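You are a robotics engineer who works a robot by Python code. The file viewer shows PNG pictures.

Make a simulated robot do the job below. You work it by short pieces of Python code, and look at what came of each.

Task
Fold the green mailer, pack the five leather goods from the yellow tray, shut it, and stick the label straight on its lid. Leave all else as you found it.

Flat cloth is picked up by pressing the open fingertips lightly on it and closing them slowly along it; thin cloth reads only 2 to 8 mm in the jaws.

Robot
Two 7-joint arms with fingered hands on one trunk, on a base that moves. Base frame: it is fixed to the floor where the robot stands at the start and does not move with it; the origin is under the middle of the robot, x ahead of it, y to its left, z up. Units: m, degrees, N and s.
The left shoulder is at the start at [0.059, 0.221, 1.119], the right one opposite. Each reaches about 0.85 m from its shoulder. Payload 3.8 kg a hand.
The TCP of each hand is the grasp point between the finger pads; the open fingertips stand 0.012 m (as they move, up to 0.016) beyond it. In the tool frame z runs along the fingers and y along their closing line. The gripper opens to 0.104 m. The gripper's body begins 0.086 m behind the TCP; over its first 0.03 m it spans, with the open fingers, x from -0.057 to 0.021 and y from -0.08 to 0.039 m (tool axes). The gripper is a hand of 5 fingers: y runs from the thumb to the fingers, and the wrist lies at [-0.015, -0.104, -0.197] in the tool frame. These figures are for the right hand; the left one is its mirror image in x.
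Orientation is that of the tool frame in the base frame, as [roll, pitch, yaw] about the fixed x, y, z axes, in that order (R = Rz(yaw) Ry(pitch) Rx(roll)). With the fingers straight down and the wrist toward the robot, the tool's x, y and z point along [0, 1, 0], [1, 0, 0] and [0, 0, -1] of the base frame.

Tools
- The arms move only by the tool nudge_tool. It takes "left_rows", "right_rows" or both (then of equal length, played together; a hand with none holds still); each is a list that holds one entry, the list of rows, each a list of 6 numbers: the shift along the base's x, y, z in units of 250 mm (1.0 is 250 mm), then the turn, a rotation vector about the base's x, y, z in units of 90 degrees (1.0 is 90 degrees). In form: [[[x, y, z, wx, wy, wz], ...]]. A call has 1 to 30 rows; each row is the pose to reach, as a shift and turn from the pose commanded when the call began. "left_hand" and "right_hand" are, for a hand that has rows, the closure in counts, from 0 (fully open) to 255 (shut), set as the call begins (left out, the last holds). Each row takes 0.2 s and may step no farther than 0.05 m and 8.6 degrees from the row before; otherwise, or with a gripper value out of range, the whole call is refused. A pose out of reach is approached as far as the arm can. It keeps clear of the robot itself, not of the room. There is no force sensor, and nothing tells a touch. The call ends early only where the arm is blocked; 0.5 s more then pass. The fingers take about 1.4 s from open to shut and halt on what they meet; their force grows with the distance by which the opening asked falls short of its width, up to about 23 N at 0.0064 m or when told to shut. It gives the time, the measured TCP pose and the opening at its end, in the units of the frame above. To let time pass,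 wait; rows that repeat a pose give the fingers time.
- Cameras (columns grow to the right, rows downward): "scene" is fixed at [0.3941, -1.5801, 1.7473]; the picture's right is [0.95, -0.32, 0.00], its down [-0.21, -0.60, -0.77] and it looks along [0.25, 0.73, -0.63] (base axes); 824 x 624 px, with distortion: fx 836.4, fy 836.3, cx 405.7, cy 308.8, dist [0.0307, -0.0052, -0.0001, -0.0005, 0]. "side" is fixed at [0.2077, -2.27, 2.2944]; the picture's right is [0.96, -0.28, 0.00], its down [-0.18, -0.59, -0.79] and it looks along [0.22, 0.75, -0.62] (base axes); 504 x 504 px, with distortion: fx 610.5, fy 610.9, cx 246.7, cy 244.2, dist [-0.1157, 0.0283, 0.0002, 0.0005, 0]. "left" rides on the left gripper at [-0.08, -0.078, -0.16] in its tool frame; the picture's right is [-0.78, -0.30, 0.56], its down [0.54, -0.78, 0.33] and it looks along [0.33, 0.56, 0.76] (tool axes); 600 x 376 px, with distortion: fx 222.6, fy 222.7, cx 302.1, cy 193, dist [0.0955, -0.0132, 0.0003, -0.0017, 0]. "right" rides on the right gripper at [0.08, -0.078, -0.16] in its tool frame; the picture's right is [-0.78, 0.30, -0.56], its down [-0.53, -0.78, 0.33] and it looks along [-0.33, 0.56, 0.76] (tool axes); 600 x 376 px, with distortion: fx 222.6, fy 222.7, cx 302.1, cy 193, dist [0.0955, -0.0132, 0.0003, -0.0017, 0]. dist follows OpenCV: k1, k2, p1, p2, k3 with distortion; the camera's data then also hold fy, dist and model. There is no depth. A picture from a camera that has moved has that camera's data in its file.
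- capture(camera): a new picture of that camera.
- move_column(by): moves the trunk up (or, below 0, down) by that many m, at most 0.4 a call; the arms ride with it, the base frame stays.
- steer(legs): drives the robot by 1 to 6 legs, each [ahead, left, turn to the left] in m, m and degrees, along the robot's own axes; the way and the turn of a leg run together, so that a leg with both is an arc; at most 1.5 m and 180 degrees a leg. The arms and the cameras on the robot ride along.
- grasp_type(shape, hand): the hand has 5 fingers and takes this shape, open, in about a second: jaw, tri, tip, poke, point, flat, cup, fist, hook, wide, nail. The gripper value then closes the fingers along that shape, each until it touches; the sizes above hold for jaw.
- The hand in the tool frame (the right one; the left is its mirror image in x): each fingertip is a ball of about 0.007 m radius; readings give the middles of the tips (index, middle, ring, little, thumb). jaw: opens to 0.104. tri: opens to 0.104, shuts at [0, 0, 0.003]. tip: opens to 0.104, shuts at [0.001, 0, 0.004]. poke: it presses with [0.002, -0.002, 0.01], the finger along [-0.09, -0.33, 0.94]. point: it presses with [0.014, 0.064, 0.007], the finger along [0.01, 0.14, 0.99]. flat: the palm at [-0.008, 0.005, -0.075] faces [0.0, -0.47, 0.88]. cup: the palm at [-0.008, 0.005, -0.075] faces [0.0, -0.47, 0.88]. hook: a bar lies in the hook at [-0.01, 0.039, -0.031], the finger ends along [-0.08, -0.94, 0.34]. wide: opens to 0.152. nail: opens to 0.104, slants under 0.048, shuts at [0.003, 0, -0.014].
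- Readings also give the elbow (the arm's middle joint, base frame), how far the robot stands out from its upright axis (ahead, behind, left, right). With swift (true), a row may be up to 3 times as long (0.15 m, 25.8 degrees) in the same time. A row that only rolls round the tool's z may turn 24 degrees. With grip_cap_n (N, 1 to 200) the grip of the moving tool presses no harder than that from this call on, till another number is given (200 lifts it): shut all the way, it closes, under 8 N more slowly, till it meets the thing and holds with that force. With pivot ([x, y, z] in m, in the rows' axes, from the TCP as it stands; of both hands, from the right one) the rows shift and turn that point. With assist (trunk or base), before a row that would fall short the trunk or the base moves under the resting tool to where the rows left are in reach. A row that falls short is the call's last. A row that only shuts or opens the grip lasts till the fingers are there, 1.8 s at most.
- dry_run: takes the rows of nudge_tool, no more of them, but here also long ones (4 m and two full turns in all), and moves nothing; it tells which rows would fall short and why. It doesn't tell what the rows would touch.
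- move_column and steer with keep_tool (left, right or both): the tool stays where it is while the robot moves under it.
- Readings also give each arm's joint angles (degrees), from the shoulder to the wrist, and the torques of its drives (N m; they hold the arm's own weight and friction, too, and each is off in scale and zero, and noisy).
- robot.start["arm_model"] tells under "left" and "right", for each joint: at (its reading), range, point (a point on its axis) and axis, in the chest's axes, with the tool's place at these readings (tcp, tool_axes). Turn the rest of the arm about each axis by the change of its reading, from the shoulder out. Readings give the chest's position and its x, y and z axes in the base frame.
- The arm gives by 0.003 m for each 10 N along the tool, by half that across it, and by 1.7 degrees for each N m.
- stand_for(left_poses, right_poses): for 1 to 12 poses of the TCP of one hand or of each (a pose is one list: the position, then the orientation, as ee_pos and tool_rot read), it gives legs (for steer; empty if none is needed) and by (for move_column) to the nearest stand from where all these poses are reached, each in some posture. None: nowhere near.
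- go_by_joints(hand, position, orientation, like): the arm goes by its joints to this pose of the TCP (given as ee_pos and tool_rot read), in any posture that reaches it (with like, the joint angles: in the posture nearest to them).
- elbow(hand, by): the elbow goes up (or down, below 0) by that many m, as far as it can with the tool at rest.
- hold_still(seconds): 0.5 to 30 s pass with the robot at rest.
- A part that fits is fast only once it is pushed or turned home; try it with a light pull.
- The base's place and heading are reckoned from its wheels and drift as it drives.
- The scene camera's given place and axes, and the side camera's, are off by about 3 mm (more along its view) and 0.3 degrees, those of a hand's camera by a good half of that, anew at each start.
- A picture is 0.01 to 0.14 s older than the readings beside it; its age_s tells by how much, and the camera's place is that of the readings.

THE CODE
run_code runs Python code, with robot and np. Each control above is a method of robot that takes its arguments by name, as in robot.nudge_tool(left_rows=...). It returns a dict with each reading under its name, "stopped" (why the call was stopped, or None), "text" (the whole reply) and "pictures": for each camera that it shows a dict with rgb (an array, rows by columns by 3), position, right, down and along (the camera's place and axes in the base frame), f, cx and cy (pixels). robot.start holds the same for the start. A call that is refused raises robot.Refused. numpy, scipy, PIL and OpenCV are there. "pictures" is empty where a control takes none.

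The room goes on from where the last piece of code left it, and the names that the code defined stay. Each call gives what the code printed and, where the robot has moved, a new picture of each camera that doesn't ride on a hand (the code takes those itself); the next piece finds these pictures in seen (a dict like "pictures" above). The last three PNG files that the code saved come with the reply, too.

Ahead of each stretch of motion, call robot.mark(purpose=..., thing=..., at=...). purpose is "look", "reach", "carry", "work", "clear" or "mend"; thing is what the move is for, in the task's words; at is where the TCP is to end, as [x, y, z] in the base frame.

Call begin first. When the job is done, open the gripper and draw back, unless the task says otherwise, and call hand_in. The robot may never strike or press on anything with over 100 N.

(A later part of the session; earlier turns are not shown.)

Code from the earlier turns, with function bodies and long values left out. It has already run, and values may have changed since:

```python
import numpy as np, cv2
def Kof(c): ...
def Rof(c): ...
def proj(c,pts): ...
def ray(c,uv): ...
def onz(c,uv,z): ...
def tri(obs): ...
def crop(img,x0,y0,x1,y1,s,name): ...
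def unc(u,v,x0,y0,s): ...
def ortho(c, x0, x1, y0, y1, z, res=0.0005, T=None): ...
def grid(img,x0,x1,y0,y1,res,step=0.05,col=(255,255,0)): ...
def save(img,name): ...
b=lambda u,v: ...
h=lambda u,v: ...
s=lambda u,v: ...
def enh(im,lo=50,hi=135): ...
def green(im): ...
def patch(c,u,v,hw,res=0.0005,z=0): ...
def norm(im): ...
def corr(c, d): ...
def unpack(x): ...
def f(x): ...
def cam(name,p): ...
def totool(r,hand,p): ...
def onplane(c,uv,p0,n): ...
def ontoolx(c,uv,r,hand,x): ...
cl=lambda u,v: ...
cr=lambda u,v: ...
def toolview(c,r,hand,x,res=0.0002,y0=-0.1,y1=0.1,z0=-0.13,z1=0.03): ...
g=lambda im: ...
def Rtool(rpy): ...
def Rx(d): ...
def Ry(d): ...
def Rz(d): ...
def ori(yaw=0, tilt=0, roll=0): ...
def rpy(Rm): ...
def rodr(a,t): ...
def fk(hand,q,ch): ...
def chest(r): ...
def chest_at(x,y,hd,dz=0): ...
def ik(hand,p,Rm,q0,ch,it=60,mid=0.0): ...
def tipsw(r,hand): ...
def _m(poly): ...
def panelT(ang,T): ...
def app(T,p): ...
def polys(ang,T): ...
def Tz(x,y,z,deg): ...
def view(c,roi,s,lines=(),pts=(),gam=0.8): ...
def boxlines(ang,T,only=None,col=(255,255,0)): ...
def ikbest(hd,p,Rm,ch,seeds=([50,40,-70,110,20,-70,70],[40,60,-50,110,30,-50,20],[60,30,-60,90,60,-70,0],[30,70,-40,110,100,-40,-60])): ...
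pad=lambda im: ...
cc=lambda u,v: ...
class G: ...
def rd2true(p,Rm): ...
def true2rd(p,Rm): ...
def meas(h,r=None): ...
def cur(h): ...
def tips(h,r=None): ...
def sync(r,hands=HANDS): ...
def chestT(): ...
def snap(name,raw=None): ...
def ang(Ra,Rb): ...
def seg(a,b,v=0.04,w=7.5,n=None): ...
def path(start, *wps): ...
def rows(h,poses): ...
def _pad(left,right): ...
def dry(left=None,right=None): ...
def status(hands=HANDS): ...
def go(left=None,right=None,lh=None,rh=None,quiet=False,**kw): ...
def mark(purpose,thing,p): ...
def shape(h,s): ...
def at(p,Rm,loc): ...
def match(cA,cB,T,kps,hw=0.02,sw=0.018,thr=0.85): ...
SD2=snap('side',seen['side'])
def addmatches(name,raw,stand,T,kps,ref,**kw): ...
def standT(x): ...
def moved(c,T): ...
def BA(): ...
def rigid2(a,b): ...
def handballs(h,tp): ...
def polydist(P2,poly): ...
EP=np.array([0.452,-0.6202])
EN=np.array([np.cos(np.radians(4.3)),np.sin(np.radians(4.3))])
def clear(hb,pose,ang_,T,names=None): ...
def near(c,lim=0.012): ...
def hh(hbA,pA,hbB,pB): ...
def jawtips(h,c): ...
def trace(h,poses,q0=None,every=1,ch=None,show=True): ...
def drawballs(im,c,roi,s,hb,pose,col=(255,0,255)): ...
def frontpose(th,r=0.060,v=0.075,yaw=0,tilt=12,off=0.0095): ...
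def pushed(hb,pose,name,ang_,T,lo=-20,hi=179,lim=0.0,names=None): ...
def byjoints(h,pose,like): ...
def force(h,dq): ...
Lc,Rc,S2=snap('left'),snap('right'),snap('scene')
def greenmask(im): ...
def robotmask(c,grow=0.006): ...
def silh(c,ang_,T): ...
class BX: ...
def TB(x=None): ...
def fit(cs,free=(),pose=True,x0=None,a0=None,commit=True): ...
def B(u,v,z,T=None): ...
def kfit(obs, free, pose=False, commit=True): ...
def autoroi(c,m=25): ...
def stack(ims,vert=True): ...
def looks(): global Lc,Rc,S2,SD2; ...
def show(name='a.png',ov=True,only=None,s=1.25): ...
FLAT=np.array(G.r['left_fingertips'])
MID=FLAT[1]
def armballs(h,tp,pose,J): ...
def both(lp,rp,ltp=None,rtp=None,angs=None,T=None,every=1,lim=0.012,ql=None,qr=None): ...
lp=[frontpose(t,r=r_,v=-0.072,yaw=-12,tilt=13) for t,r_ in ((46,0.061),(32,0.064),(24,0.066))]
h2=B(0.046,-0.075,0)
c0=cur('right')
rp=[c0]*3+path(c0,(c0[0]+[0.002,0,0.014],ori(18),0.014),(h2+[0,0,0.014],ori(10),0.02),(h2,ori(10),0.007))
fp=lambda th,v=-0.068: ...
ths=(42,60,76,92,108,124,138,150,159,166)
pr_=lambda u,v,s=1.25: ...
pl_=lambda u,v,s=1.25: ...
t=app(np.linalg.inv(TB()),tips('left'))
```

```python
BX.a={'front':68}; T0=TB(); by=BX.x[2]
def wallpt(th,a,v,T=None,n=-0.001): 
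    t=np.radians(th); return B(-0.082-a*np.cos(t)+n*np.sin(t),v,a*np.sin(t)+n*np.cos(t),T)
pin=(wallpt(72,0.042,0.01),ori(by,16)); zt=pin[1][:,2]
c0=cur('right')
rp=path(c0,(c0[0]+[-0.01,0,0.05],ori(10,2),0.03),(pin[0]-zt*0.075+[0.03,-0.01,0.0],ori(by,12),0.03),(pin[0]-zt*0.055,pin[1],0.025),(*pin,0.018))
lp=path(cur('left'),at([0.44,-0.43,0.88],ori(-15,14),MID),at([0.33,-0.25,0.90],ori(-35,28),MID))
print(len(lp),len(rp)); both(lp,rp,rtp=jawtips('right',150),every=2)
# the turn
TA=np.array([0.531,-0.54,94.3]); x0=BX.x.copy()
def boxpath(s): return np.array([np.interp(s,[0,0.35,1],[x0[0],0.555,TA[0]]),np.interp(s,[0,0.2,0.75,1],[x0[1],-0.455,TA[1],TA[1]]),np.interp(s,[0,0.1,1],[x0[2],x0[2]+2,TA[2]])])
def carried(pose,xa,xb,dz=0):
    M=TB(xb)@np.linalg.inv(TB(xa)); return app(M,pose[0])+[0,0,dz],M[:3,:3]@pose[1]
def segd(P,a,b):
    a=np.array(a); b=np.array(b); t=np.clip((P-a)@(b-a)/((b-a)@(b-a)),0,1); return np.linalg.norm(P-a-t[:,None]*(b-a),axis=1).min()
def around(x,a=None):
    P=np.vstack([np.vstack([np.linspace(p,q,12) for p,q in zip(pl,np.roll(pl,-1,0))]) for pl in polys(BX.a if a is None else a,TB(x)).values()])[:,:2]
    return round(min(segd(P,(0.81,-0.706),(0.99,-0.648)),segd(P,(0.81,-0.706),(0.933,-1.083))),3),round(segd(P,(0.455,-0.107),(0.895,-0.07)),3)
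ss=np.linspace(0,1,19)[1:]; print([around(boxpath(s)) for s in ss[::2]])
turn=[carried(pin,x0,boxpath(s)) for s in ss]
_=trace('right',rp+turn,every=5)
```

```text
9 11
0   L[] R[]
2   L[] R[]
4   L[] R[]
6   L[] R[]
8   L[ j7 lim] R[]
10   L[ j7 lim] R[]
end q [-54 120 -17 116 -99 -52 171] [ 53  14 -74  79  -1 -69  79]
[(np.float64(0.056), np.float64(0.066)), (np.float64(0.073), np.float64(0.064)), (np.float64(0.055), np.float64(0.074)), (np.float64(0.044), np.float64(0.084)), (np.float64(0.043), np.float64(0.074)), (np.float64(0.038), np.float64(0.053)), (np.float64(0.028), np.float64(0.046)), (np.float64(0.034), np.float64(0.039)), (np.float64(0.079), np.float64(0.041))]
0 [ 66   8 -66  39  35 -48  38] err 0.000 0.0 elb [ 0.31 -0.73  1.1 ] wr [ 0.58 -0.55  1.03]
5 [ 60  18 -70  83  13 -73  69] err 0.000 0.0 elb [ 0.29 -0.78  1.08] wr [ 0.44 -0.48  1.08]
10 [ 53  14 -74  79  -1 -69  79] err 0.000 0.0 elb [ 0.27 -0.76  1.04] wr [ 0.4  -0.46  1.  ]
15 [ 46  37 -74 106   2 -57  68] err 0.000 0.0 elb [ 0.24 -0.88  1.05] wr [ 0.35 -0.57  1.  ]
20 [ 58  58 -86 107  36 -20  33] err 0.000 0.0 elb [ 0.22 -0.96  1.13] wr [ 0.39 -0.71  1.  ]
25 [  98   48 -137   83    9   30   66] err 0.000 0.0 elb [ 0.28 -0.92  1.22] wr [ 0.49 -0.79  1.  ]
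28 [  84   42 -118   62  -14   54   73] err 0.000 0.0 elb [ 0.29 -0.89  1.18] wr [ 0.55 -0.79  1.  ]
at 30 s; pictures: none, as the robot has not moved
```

```python
TAm=TB(TA)
def backpose(th,r,v,yaw,tilt,T,off=0.0095,roll=0):
    t=np.radians(th); u=0.082+r*np.cos(t)+off*np.sin(t); z=r*np.sin(t)-off*np.cos(t); return at(B(u,v,z,T),ori(yaw,tilt,roll),MID)
I=lambda th,*pts:np.interp(th,pts[0::2],pts[1::2])
bp=lambda th,T=TAm:backpose(th,I(th,-25,0.06,140,0.06),I(th,-25,0.104,15,0.102,50,0.075,90,0.06),I(th,0,-25,60,-45,140,-55),I(th,10,28,90,18,140,5),T)
ths=(-22,-10,0,12,24,36,48,60,75,90,105,120,135,143)
FLR=FLAT*[-1,1,1]; MIDR=FLR[1]
holdF=at(B(-0.022,0.055,0.006,TAm),ori(4,18),MIDR)
ch=chestT()
for th in (-22,60,140):
    q,e,er,J,mg=ikbest('left',*bp(th),ch); print(th,np.round(q),round(e,3),round(mg),np.round(J[3],2),np.round(J[5],2))
qL=ikbest('left',*bp(-22),ch)[0]; qR,e,er,J,mg=ikbest('right',*holdF,ch); print(np.round(qR),e,mg,J[3],J[5])
angs=[{'front':68,'back':max(t,0),'lid':-min(max(t,0)*1.3,15)*np.cos(np.radians(max(t,0)))} for t in ths]
both([bp(t) for t in ths],[holdF],ltp=FLAT,rtp=FLR,angs=angs,T=TAm,ql=qL,qr=qR,lim=0.008)
lp=path(cur('left'),at([0.44,-0.43,0.88],ori(-15,14),MID),at([0.31,-0.27,0.89],ori(-25,24),MID))
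_=trace('left',lp,every=2); dry(left=lp+path(lp[-1],at([0.29,-0.33,0.77],ori(-25,28),MID),bp(-22))+[bp(t) for t in ths])
```

```text
-22 [-10.  35. -35.  98. -30.  -3.  51.] 0.0 46 [-0.09 -0.17  0.98] [ 0.17 -0.3   0.83]
60 [ 19.  54. -52. 105.  81. -18. -39.] 0.0 39 [ 0.   -0.09  1.05] [ 0.27 -0.24  0.93]
140 [ 39.  43. -61. 103.  64. -45. -19.] 0.0 41 [ 0.08 -0.11  1.05] [ 0.34 -0.31  1.01]
[  4.  32. -55. 111. -35. -64.  78.] 1.1275285047572387e-05 33.08153056099346 [ 0.083  -0.8812  0.9674] [ 0.2227 -0.5885  0.9106]
0   L[wingL:palm -1] R[base:idx3 -5 table:idx3 -3]
1   L[wingL:palm -9 ebL:idx1 0 back:mid2 5 lid:ring2 6] R[base:idx3 -5 table:idx3 -3]
2   L[wingL:ring1 -9 ebL:idx1 -8 back:mid2 -5 lid:ring2 -4] R[base:idx3 -5 table:idx3 -3]
3   L[wingL:ring1 -10 ebL:idx1 -4 back:mid2 -3 lid:ring2 -2 table:ring3 7] R[base:idx3 -5 table:idx3 -3]
4   L[wingL:palm -11 ebL:th3 -3 back:mid2 -0 lid:mid2 -0] R[base:idx3 -5 table:idx3 -3]
5   L[ebL:th3 -3 wingL:palm -0 back:idx3 -0 lid:mid2 3] R[base:idx3 -5 table:idx3 -3]
6   L[back:idx3 -1 ebL:th3 0 lid:mid2 6 wingL:idx1 8] R[base:idx3 -5 table:idx3 -3]
7   L[back:idx3 -1 ebL:th3 5] R[base:idx3 -5 table:idx3 -3]
8   L[back:idx3 -2] R[base:idx3 -5 table:idx3 -3]
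9   L[back:idx3 -2] R[base:idx3 -5 table:idx3 -3]
10   L[back:idx3 -2] R[base:idx3 -5 table:idx3 -3]
11 hh 41 idx3/th3  L[back:idx3 -2] R[base:idx3 -5 table:idx3 -3]
12 hh 30 idx3/th3  L[back:idx3 -1] R[base:idx3 -5 table:idx3 -3]
13 hh 25 idx3/th3  L[back:idx3 -0] R[base:idx3 -5 table:idx3 -3 wingL:palm 3]
end q [ 102   32 -140  103   26   -3   64] [  0  29 -50 111 -37 -62  74]
0 [ 43  35 -80 110  -2 -57  68] err 0.000 0.0 elb [ 0.11 -0.15  1.03] wr [ 0.27 -0.43  0.98]
2 [ 38  50 -79 124  -4 -55  68] err 0.000 0.0 elb [ 0.06 -0.09  1.06] wr [ 0.22 -0.38  1.  ]
4 [ 30  68 -76 132 -13 -42  74] err 0.000 0.0 elb [-0.01 -0.05  1.11] wr [ 0.17 -0.31  0.99]
6 [ 18  84 -71 133 -41 -27 100] err 0.000 0.0 elb [-0.05 -0.03  1.18] wr [ 0.12 -0.23  0.98]
8 [ 12  96 -73 128 -91 -28 148] err 0.000 0.0 elb [-0.07 -0.03  1.23] wr [ 0.07 -0.15  0.97]
dry: every row is in reach
left fingertips at the last pose, as now bent (base frame): [[0.441, -0.517, 0.846], [0.467, -0.515, 0.845], [0.479, -0.495, 0.849], [0.485, -0.465, 0.86], [0.396, -0.502, 0.869]]
at 30 s; pictures: scene, side
```

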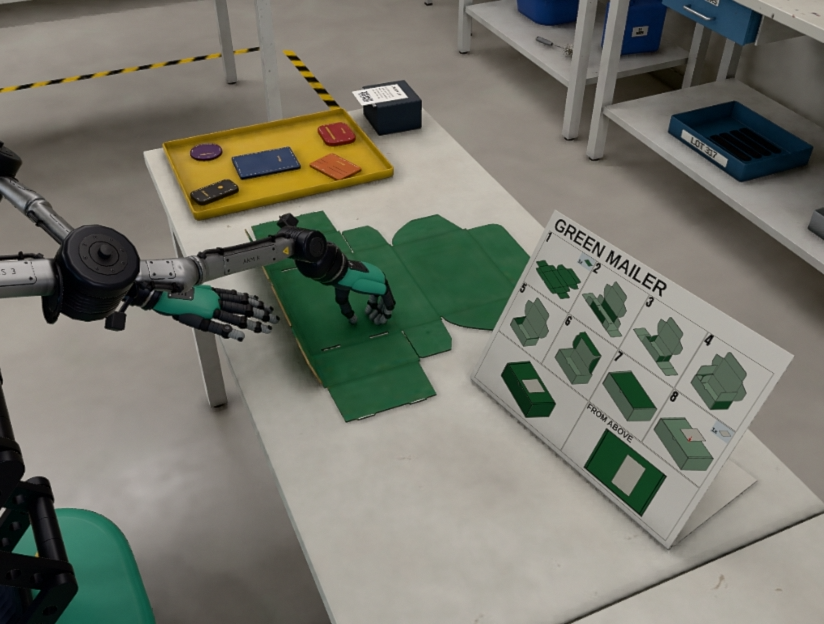

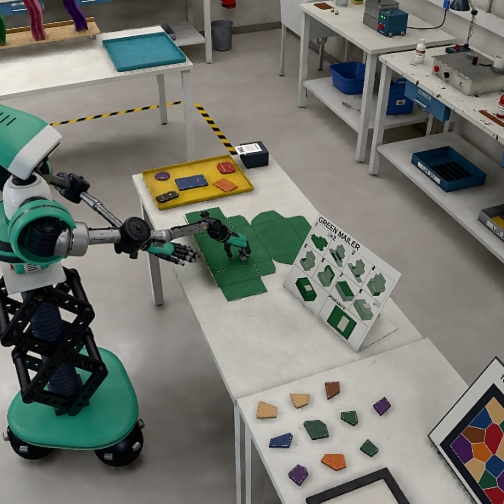

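```python
lp=path(cur('left'),at([0.45,-0.42,0.885],ori(-12,14),MID),at([0.41,-0.22,0.90],ori(-10,16),MID))
both(lp,rp,rtp=jawtips('right',150),every=3)
mark('reach','green mailer: front wall',pin[0])
go(left=lp,right=rp,rh=150)
go(right=[pin],rh=255)
print(G.r['right_fingertips'])
looks(); fit([S2,SD2,Rc],['front'],a0={'front':72}); show()
```

```text
0   L[] R[]
3   L[] R[]
6   L[] R[]
9   L[] R[]
10   L[] R[]
end q [ 26  90 -68 129 -17 -24  92] [ 53  14 -74  79  -1 -69  79]
  left t 33.1 p [ 0.3121 -0.2138  0.8522] off mm [-0.1 -0.5  1.6] deg 0.1 gap 0.0 q [ 34  91 -75 129 -15 -24  90]
  right t 33.1 p [ 0.5535 -0.4363  0.8402] off mm [-1.6  0.6 -1.4] deg 0.1 gap 0.0428 q [ 58  15 -81  79   3 -69  84]
  right t 35.0 p [ 0.5535 -0.4366  0.8401] off mm [-1.6  0.3 -1.5] deg 0.1 gap 0.0 q [ 58  15 -81  79   3 -69  84]
[[0.0062, 0.0053, 0.0049], [-0.0111, 0.0059, 0.0024], [-0.0268, 0.0055, 0.0006], [-0.0431, 0.0022, -0.0126], [0.0004, -0.0083, 0.0033]]
box [ 0.651  -0.4425  3.2   ] {'front': 52.5}
scene roi (210, 185, 574, 446) scale 2.060
at 35 s; pictures: scene, side, a.png
```

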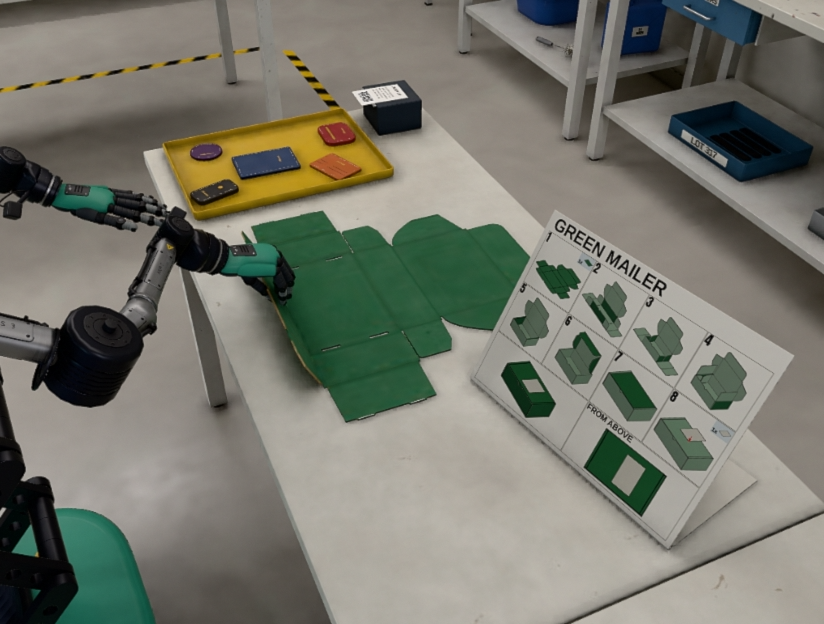

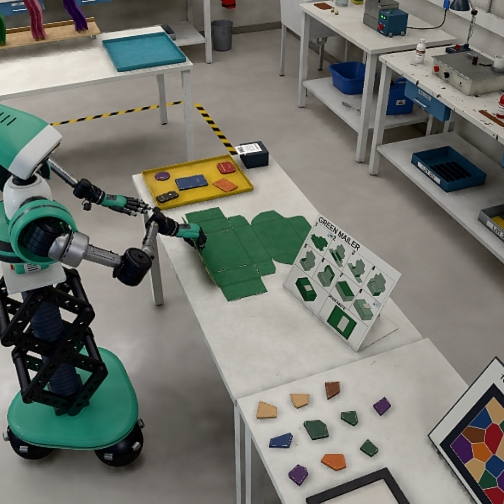

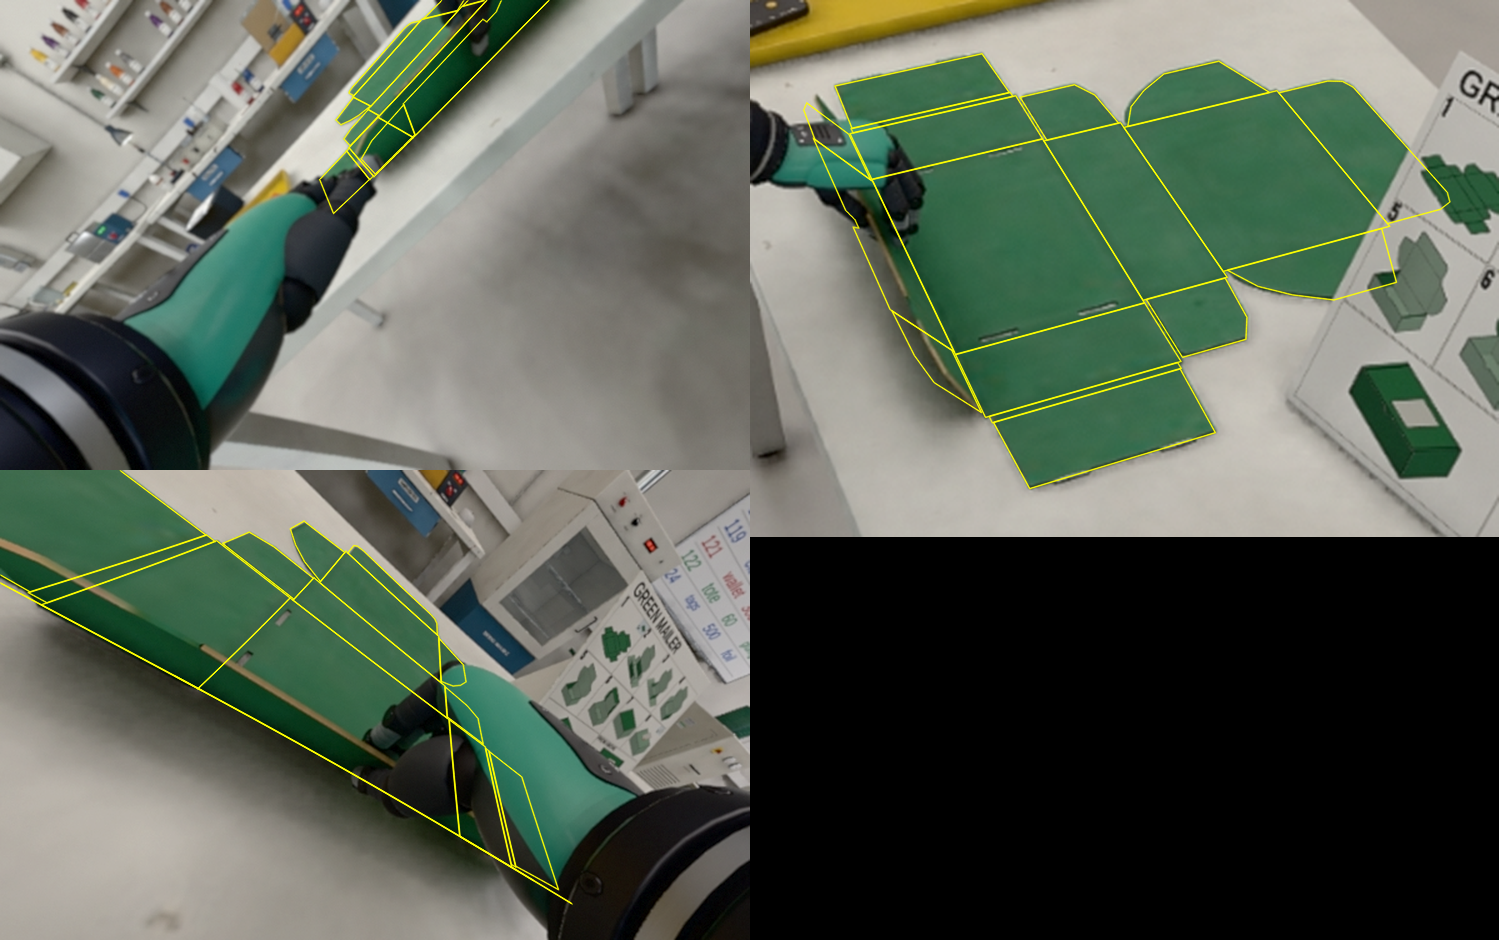

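```python
BX.a={'front':66}
x0=BX.x.copy(); turn=[carried(pin,x0,boxpath(s),dz=min(s*10,1)*0.002) for s in ss]
mark('carry','green mailer',turn[-1][0])
go(right=turn)
looks(); fit([S2,SD2,Lc],[],x0=TA); show()
```

```text
right t 39.0 p [ 0.5266 -0.6357  0.8418] off mm [-0.6  0.2 -1.8] deg 0.4 gap 0.0 q [  94   36 -138   62    7   54   63]
box [ 0.551 -0.544 80.125] {'front': 66.0}
scene roi (83, 191, 492, 426) scale 1.834
at 39 s; pictures: scene, side, a.png
```

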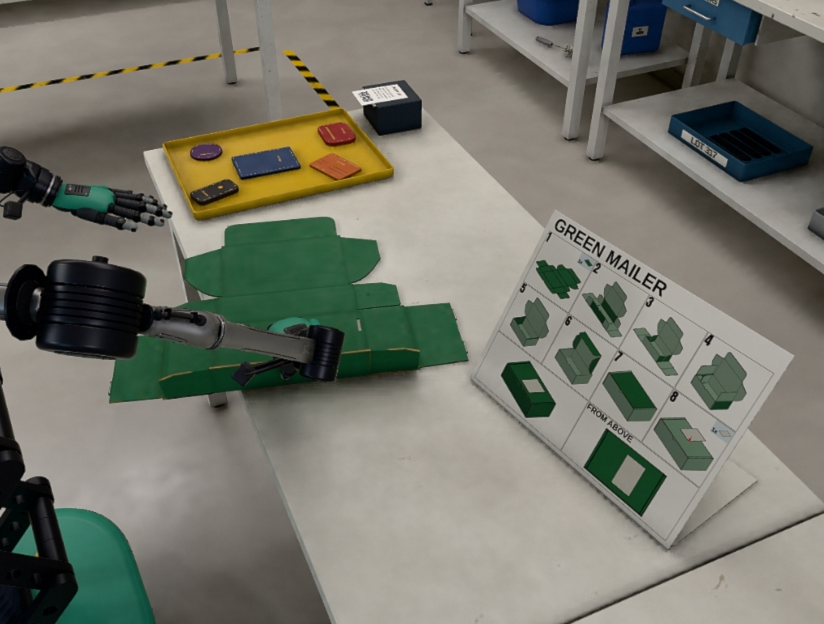

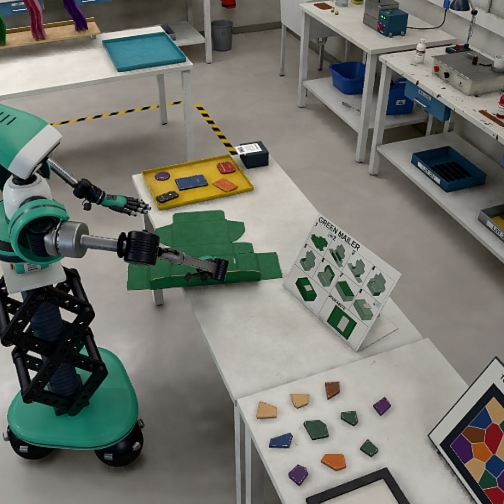

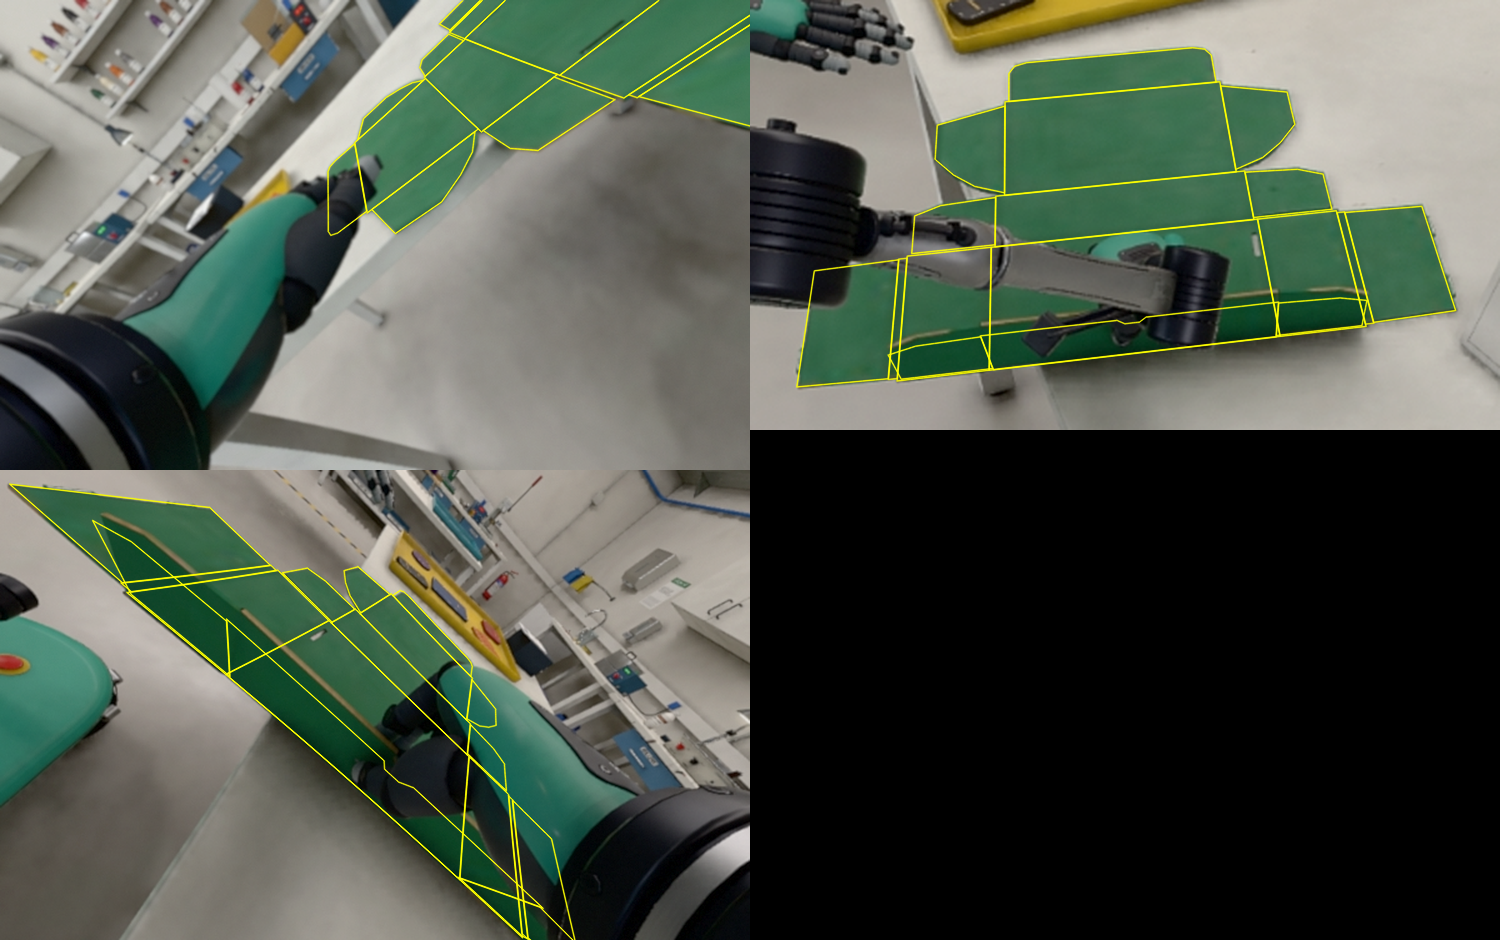

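```python
x0=BX.x.copy(); c0=cur('right')
def edge_v(u,x=None):
    T=TB(x); p0=app(T,[u,0,0])[:2]; return -((p0-EP)@EN)/(T[:2,1]@EN)
print(edge_v(0.14),edge_v(-0.03))
xb=np.array([0.527,-0.541,91.0]); print(edge_v(0.14,xb),edge_v(-0.03,xb),around(xb))
tn=[carried(c0,x0,x0+(xb-x0)*s) for s in (0.33,0.66,1)]
_=trace('right',tn)
mark('carry','green mailer',tn[-1][0])
go(right=tn)
looks(); fit([S2,SD2,Lc],[],x0=xb); print(edge_v(0.14),edge_v(-0.03))
```

```text
0.14307481802988845 0.10013712207498308
0.0889336322247775 0.07913149389873181 (np.float64(0.089), np.float64(0.046))
0 [  89   38 -129   59   -3   57   66] err 0.000 0.0 elb [ 0.31 -0.87  1.19] wr [ 0.56 -0.79  1.  ]
1 [  86   38 -121   56  -11   61   68] err 0.000 0.0 elb [ 0.3  -0.87  1.18] wr [ 0.57 -0.78  1.  ]
2 [  82   37 -116   53  -17   66   68] err 0.000 0.0 elb [ 0.3  -0.87  1.17] wr [ 0.58 -0.78  1.  ]
  right t 40.1 p [ 0.5211 -0.6357  0.8429] off mm [ 0.1  0.1 -0.7] deg 0.5 gap 0.0 q [  90   33 -133   53    0   65   62]
box [ 0.5245 -0.5415 92.05  ] {'front': 66.0}
0.0837576963365085 0.07707837814520467
at 40 s; pictures: scene, side
```

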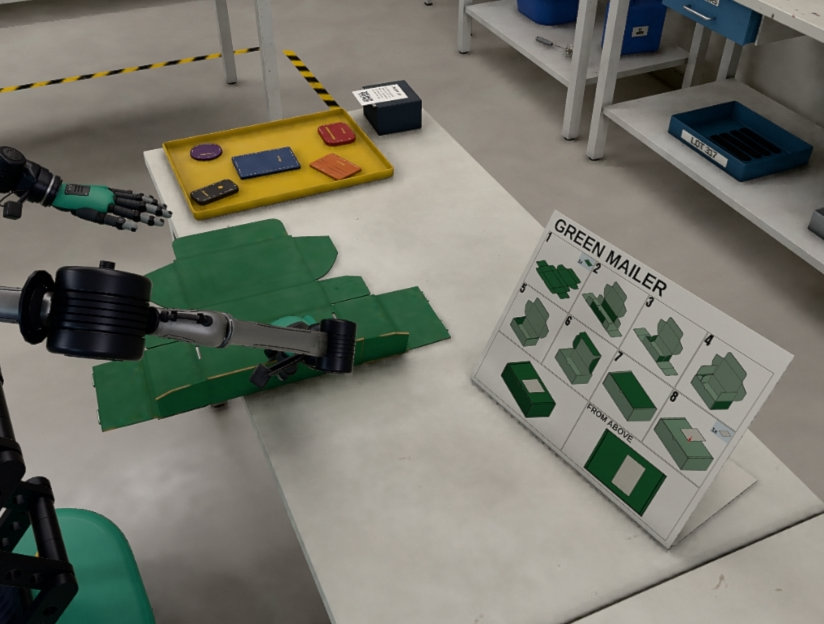

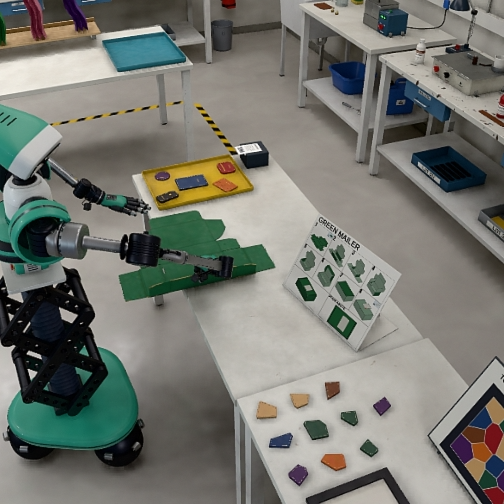

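```python
TAm=TB(); by=BX.x[2]; BX.a={'front':68}
c0=cur('right'); zt=c0[1][:,2]
HY=by-90
holdF=at(B(-0.022,0.045,0.007),ori(HY,16),MIDR)
above=at(B(-0.022,0.045,0.085),ori(HY+8,14),MIDR)
rp=[c0]*2+path(c0,(c0[0]-zt*0.06,c0[1],0.025),(B(-0.06,0.06,0.13),ori(60,10),0.04,8),(*above,0.04,8))
both(None,rp,rtp=jawtips('right',150),every=3)
mark('reach','green mailer',holdF[0])
go(right=rp,rh=150)
shape('right','flat')
looks(); fit([S2,SD2,Lc,Rc],[]); print(edge_v(0.14),edge_v(-0.03))
```

```text
0   L[] R[]
3   L[] R[]
6   L[] R[]
9   L[] R[]
12   L[] R[ IKERR 0.030 15 j3 lim]
15   L[] R[]
16   L[] R[]
end q [ 25  91 -67 129 -17 -24  92] [  70   48 -112  128   -2  -78  104]
  right t 46.8 p [ 0.421  -0.5854  0.8837] off mm [ 40.1 -13.3  42.6] deg 22.9 gap 0.0435 q [  -6   11  -10  128 -164   66  173]
right flat None [[0.0107, 0.0939, -0.0221], [-0.0108, 0.1011, -0.0137], [-0.0315, 0.0928, -0.0186], [-0.0532, 0.0718, -0.0313], [0.0455, 0.053, -0.0449]]
box [ 0.516 -0.542 96.25 ] {'front': 68.0}
0.06495697236384754 0.07074497376907041
at 48 s; pictures: scene, side
```

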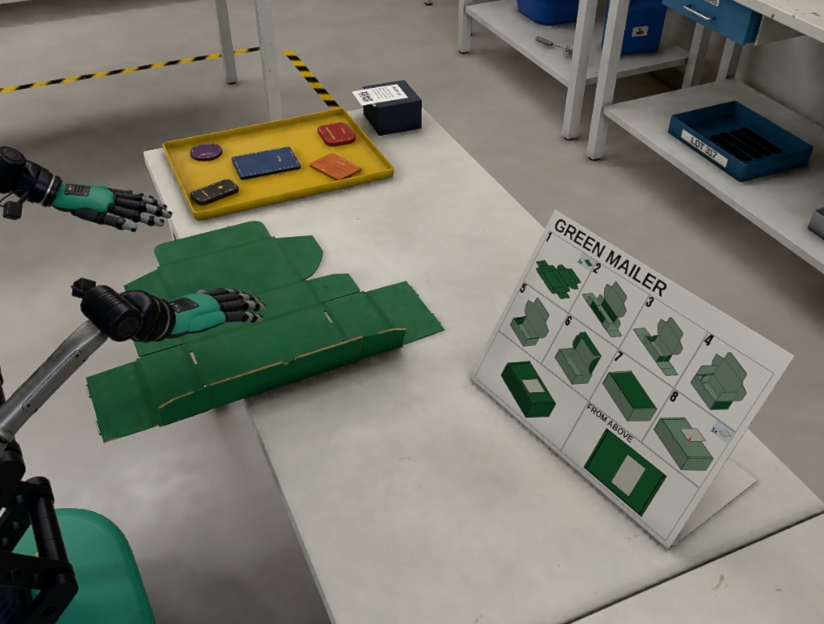

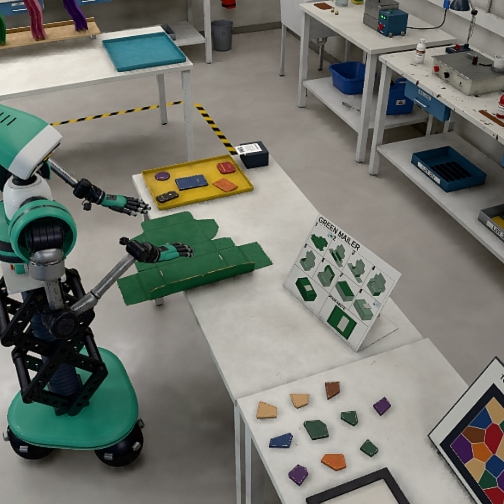

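```python
print(G.log[-1]['text'][:600]); print({k:v for k,v in G.log[-1].items() if 'right' not in k and 'left' not in k and k!='text'})
sync(G.r,['right']); by=BX.x[2]; HY=by-90
above=at(B(-0.022,0.04,0.10),ori(HY+4,14),MIDR)
q1,e,er,J=ik('right',*above,[25,35,-60,115,-10,-70,65],chestT(),100,0.2); print(np.round(q1),e,er)
q0=np.array(G.r['right_joint angles']); hbR=handballs('right',FLR)
for s_ in np.linspace(0,1,9):
    p,Rm,J,_=fk('right',q0+(q1-q0)*s_,chestT()); print(np.round(p,2),np.round(p+Rm@MIDR,2),near(clear(hbR,(p,Rm),BX.a,TB()),0.04))
```

```text
t: 46.8
left_ee_pos: [0.3115, -0.2232, 0.8524]
left_tool_rot: [164.2, 0.0, 80.0]
left_finger_gap: 0.0
left_shape: flat
left_fingertips: [[-0.0113, 0.0927, -0.0213], [0.0105, 0.1063, -0.0187], [0.0333, 0.0966, -0.0241], [0.0556, 0.0763, -0.0364], [-0.0402, 0.0568, -0.0459]]
left_joint angles: [33.7, 90.6, -75.0, 129.0, -15.0, -23.9, 90.4]
left_joint torques: [3.07, 7.62, 4.26, 2.45, -0.67, 0.21, 0.21]
left_elbow: [-0.058, -0.0332, 1.2099]
right_ee_pos: [0.4203, -0.5951, 0.8837]
right_tool_rot: [167.7, 0.3, 122.8]
right_finger_gap: 0.0435
right_shape: jaw
right_fingertips: [[0.0062, 0.0288, 0.00
{'stopped': None, 't': 46.8, 'robot x, y, heading': [-0.0252, -0.5496, 9.0], 'stands out': [0.492, 0.33, 0.58, 0.328], 'chest position': [-0.035, -0.5496, 1.2302], 'chest axes': [[0.9852, 0.1586, -0.0646], [-0.159, 0.9873, -0.0004], [0.0637, 0.0107, 0.9979]]}
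[ 16.  45. -56. 131. -12. -75.  69.] 3.347387365169002e-05 0.0016158155160942826
[ 0.42 -0.59  0.88] [ 0.51 -0.54  0.92] 
[ 0.42 -0.5   0.95] [ 0.47 -0.44  1.03] 
[ 0.4  -0.45  1.02] [ 0.43 -0.41  1.12] 
[ 0.39 -0.43  1.09] [ 0.41 -0.42  1.19] 
[ 0.4  -0.44  1.12] [ 0.42 -0.45  1.22] 
[ 0.42 -0.46  1.1 ] [ 0.46 -0.48  1.2 ] 
[ 0.44 -0.48  1.04] [ 0.5  -0.5   1.13] 
[ 0.43 -0.52  0.95] [ 0.51 -0.53  1.03] 
[ 0.38 -0.58  0.86] [ 0.48 -0.57  0.9 ]
at 48 s; pictures: none, as the robot has not moved
```

```python
print(G.log[-1]['text'][-420:])
mark('mend','green mailer',above[0])
try: byjoints('right',above,q1)
except robot.Refused as e: print('refused',e)
```

```text
w 15 (row 15: joint 5, 7 at its end (1 is at the shoulder); short by 0.02 m and 8.0 degrees)
right joints allow a turn about the tool's z of: [0.0, -330.0]
trunk travel left (down, up): [-0.301, 0.156]
robot x, y, heading: [-0.0252, -0.5496, 9.0]
stands out: [0.492, 0.33, 0.58, 0.328]
chest position: [-0.035, -0.5496, 1.2302]
chest axes: [[0.9852, 0.1586, -0.0646], [-0.159, 0.9873, -0.0004], [0.0637, 0.0107, 0.9979]]
None
  right t 51.5 p [ 0.379  -0.5762  0.8568] off mm [0. 0. 0.] deg 0.0 gap 0.0962 q [ 14  44 -54 131 -13 -74  67]
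at 52 s; pictures: scene, side
```

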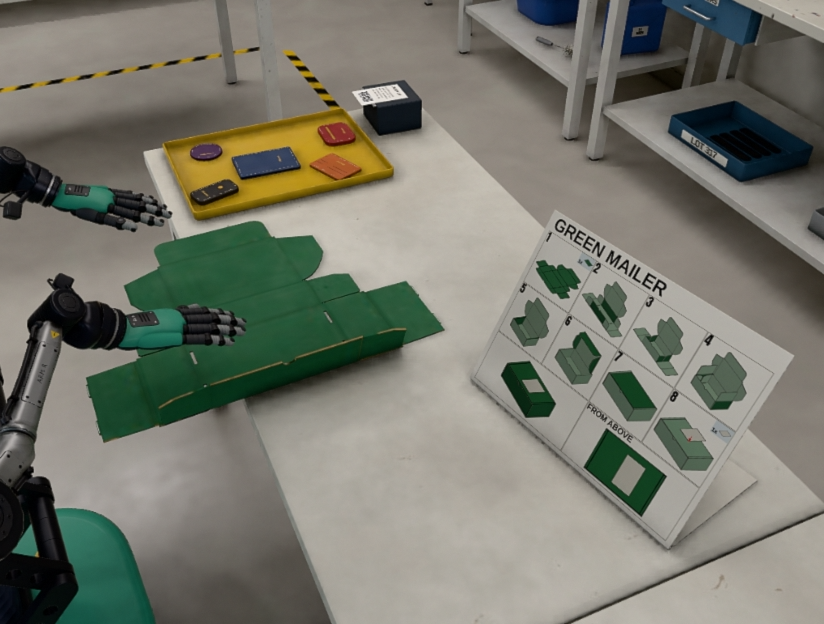

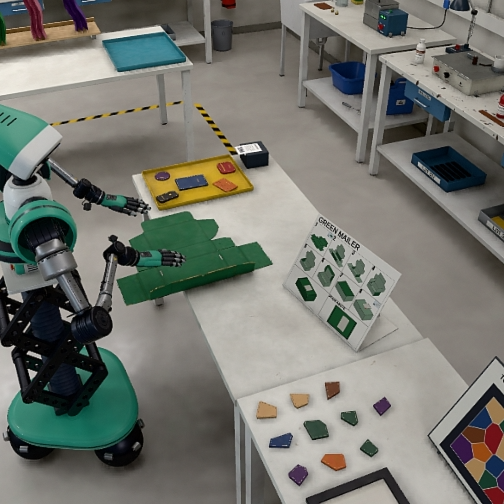

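```python
print([l for l in G.log[-1]['text'].split('\n') if 'short' in l])
_go0=go
def go(left=None,right=None,lh=None,rh=None,check=True,**kw):
    if check:
        l2,r2=_pad(left,right); a={}
        for h,ps in (('left',l2),('right',r2)):
            if ps: a[h+'_rows']=rows(h,ps if len(ps)<=30 else [ps[int(round(i))] for i in np.linspace(0,len(ps)-1,30)])
        t=robot.dry_run(**a)['text']
        if 'every row is in reach' not in t or 'short' in t: print('DRY:',t[:900]); raise RuntimeError('not moved')
    r=_go0(left,right,lh,rh,**kw); sh=[l for l in r['text'].split('\n') if 'short' in l]
    if sh: print('SHORT',sh); sync(r,[h for h,ps in (('left',left),('right',right)) if ps and any(h in l for l in sh)]); raise RuntimeError('short')
    return r
looks(); fit([S2,SD2,Lc,Rc],[]); TAm=TB(); by=BX.x[2]; HY=by-90; print(G.r['right_fingertips'])
FLR=np.array(G.r['right_fingertips']); MIDR=np.array([-0.0105,0.1065,-0.019]); MID=MIDR*[-1,1,1]
holdF=at(B(-0.022,0.04,0.007-0.012),ori(HY,15),MIDR)
bp=lambda th,T=TAm:backpose(th,I(th,-25,0.058,140,0.06),I(th,-25,0.092,15,0.088,50,0.06,90,0.045),I(th,0,-20,60,-42,140,-52),I(th,10,28,90,18,140,5),T)
start=at(B(0.14,0.092,-0.042),ori(-20,28),MID)
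lp=path(cur('left'),at([0.285,-0.27,0.84],ori(-16,22),MID),at(B(0.19,0.205,-0.02),ori(-20,28),MID),(*at(B(0.17,0.16,-0.046),ori(-20,28),MID),0.03),(*start,0.025))
rp=path(cur('right'),(*at(B(-0.022,0.04,0.02),ori(HY,15),MIDR),0.015),(*holdF,0.006))
print(len(lp),len(rp)); both(lp,rp,ltp=FLAT,lim=0.01)
```

```text
['right hand out of reach, approached as far as the arm can: row 15 (row 15: joint 5, 7 at its end (1 is at the shoulder); short by 0.02 m and 8.0 degrees)']
box [ 0.516  -0.5425 96.25  ] {'front': 68.0}
[[0.0104, 0.0962, -0.0249], [-0.0109, 0.1067, -0.019], [-0.0324, 0.0977, -0.0236], [-0.0553, 0.0753, -0.0354], [0.0403, 0.0575, -0.047]]
12 10
0   L[] R[]
1   L[] R[]
2   L[] R[]
3   L[] R[]
4   L[] R[]
5   L[] R[]
6   L[] R[base:mid3 5 table:mid3 7]
7   L[] R[base:mid3 -1 table:mid3 1]
8   L[] R[base:mid3 -6 table:mid3 -4]
9   L[] R[base:mid3 -8 table:mid3 -7 outL:th2 8 front:lit3 8]
10   L[] R[base:mid3 -8 table:mid3 -7 outL:th2 8 front:lit3 8]
11   L[wingL:palm 6] R[base:mid3 -8 table:mid3 -7 outL:th2 8 front:lit3 8]
end q [ 15  48 -73  99 -68 -30 112] [  5  34 -54 112 -29 -63  75]
at 52 s; pictures: none, as the robot has not moved
```

```python
tq0=np.array(G.r['right_joint torques'])
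mark('reach','green mailer: back wall',start[0])
go(left=lp,right=rp)
print(G.r['right_fingertips'],force('right',np.array(G.r['right_joint torques'])-tq0))
looks(); fit([S2,SD2,Lc,Rc],[]); show(); Ti=np.linalg.inv(TB()); print(np.round(app(Ti,tips('right')),4)); print(np.round(app(Ti,tips('left')),4))
```

```text
left t 54.5 p [ 0.3267 -0.3968  0.695 ] off mm [ 0.9 -2.7  1.8] deg 0.3 gap 0.0 q [ 28  49 -89  99 -64 -37 117]
  right t 54.5 p [ 0.38   -0.5668  0.754 ] off mm [-0.1  2.2  2.9] deg 1.6 gap 0.0002 q [ 10  36 -59 112 -30 -65  79]
[[0.0127, 0.0983, -0.0268], [-0.0095, 0.1087, -0.0224], [-0.0318, 0.099, -0.0255], [-0.0553, 0.0753, -0.0354], [0.0403, 0.0575, -0.047]] [ 0.4501 -1.1217 10.1436]
box [ 0.519  -0.5405 96.25  ] {'front': 68.0}
scene roi (60, 195, 469, 464) scale 1.834
[[ 0.0015  0.0545  0.0057]
 [-0.0207  0.0433  0.0045]
 [-0.043   0.0535  0.0048]
 [-0.0664  0.0792  0.0075]
 [ 0.0293  0.0992  0.0134]]
[[ 0.1223  0.1158 -0.0447]
 [ 0.1361  0.0944 -0.0406]
 [ 0.1615  0.0944 -0.0404]
 [ 0.1919  0.1059 -0.0391]
 [ 0.1153  0.1674 -0.0397]]
at 55 s; pictures: scene, side, a.png
```

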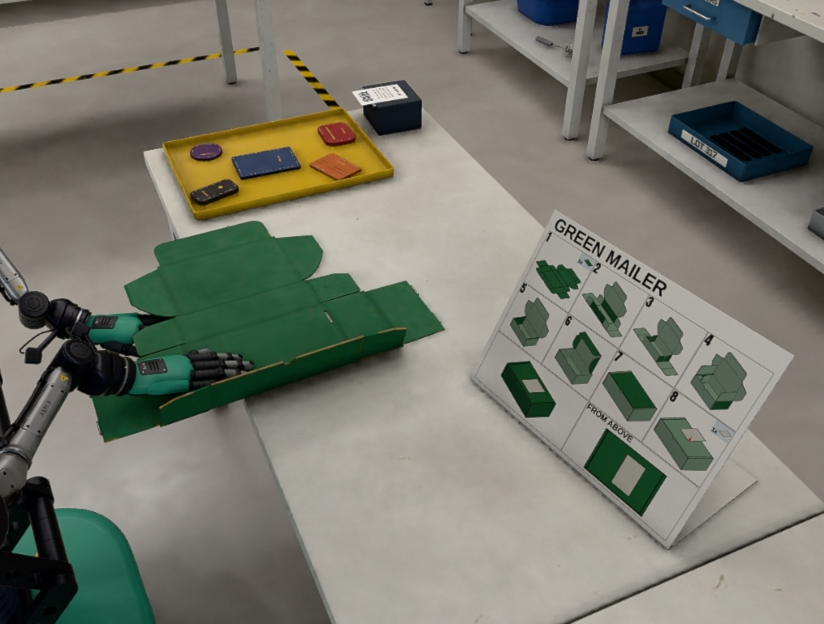

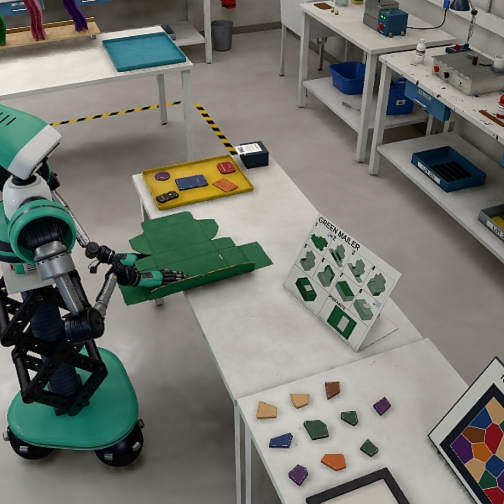

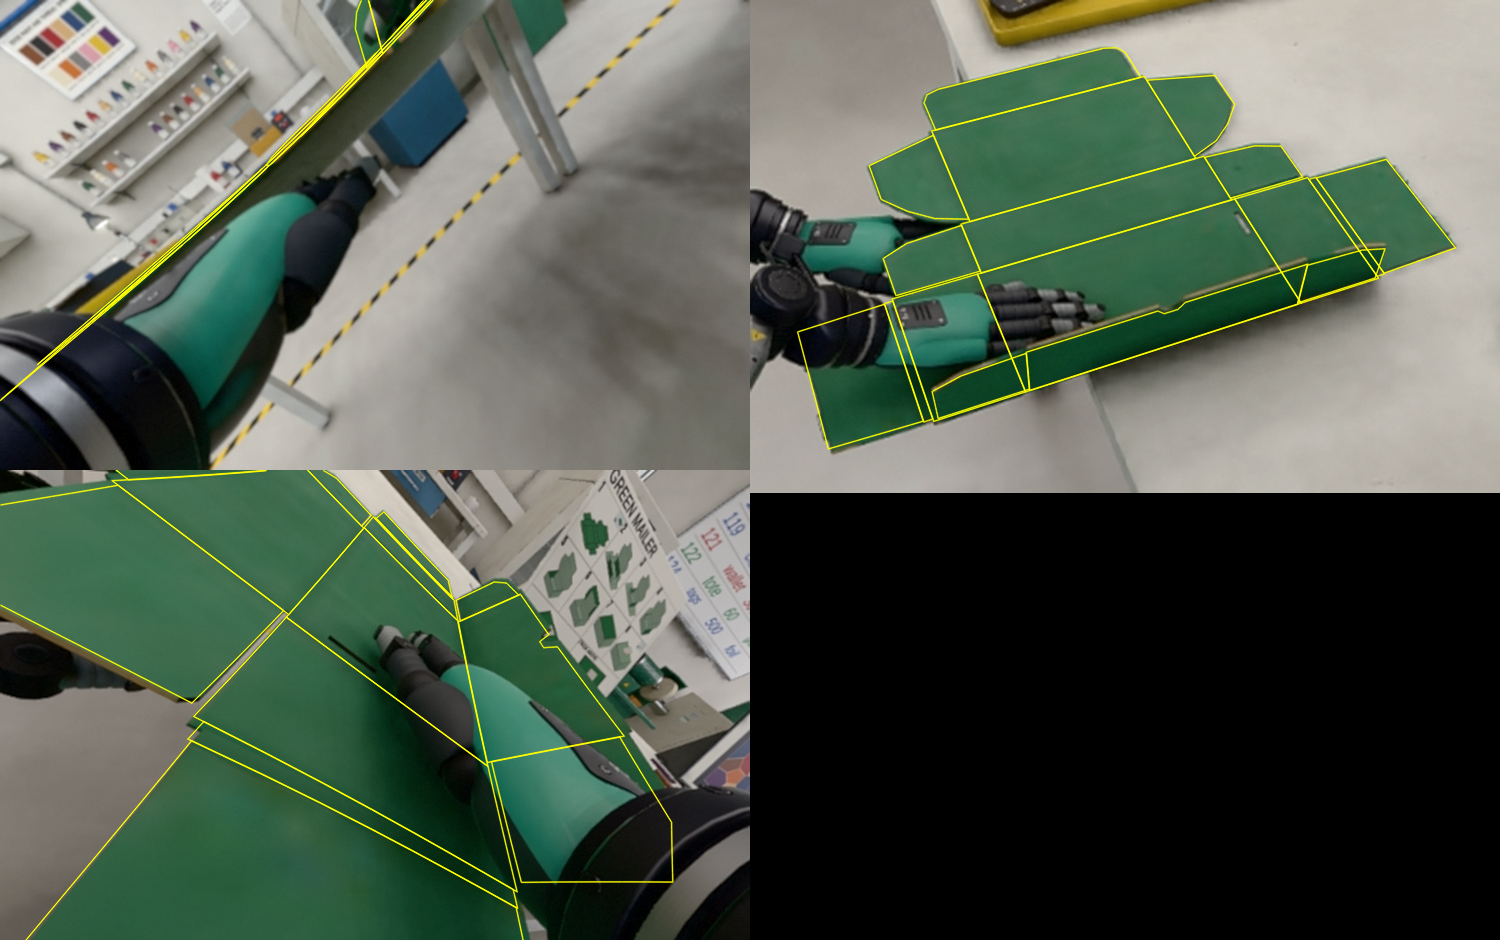

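```python
TAm=TB()
bp=lambda th,T=None:backpose(th,I(th,-25,0.058,140,0.06),I(th,-25,0.094,15,0.09,50,0.06,90,0.048),I(th,0,-20,60,-42,140,-52),I(th,10,28,90,18,140,5),TAm if T is None else T)
ths=(-18,-7,4,14,24,34,44,54,64,74,84)
la=lambda t:{'front':68,'back':max(t,0),'lid':-min(max(t,0)*1.3,10)*np.cos(np.radians(max(t,0)))}
c0=cur('right'); hp=(c0[0]-[0,0,0.003],c0[1])
both([bp(t) for t in ths+(100,115,130,143)],[hp],angs=[la(t) for t in ths+(100,115,130,143)],lim=0.004,every=2)
mark('work','green mailer: back wall',bp(143)[0])
go(left=[bp(t) for t in ths],right=[hp])
looks(); fit([S2,SD2,Rc],['back','lid'],a0={'front':68,'back':84,'lid':0}); show()
```

```text
0   L[wingL:palm -7 ebL:idx1 2] R[base:mid3 -8 table:idx3 -7 outL:th2 4]
2   L[ebL:idx1 -10 lid:ring2 -8 wingL:lit2 -8 back:mid2 -7] R[base:mid3 -8 table:idx3 -7 outL:th2 4]
4   L[wingL:palm -14 ebL:th3 -6 lid:ring1 -3 back:idx2 -2] R[base:mid3 -8 table:idx3 -7 outL:th2 4]
6   L[ebL:th3 -4 back:idx3 -2 lid:idx2 4 wingL:idx1 4] R[base:mid3 -8 table:idx3 -7 outL:th2 4]
8   L[back:idx3 -2] R[base:mid3 -8 table:idx3 -7 outL:th2 4]
10   L[back:idx3 -3] R[base:mid3 -8 table:idx3 -7 outL:th2 4]
12   L[back:idx3 -1] R[base:mid3 -8 table:idx3 -7 outL:th2 4]
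14 hh 32 idx3/th3  L[back:mid3 -0] R[base:mid3 -8 table:idx3 -7 outL:th2 4]
end q [ 101   33 -139  105   21   -8   71] [  4  33 -53 111 -29 -62  74]
  left t 57.2 p [ 0.3841 -0.3887  0.8071] off mm [-0.4  0.6 -0.7] deg 0.7 gap 0.0961 q [  76   56 -117  108  -23   -8   92]
  right t 57.2 p [ 0.3853 -0.5678  0.759 ] off mm [ 5.2  1.2 10.9] deg 3.0 gap 0.0959 q [  9  36 -59 112 -31 -65  80]
box [ 0.5275 -0.5375 96.075 ] {'front': 68.0, 'back': 84.0, 'lid': -3.5}
scene roi (65, 115, 473, 461) scale 1.838
at 57 s; pictures: scene, side, a.png
```

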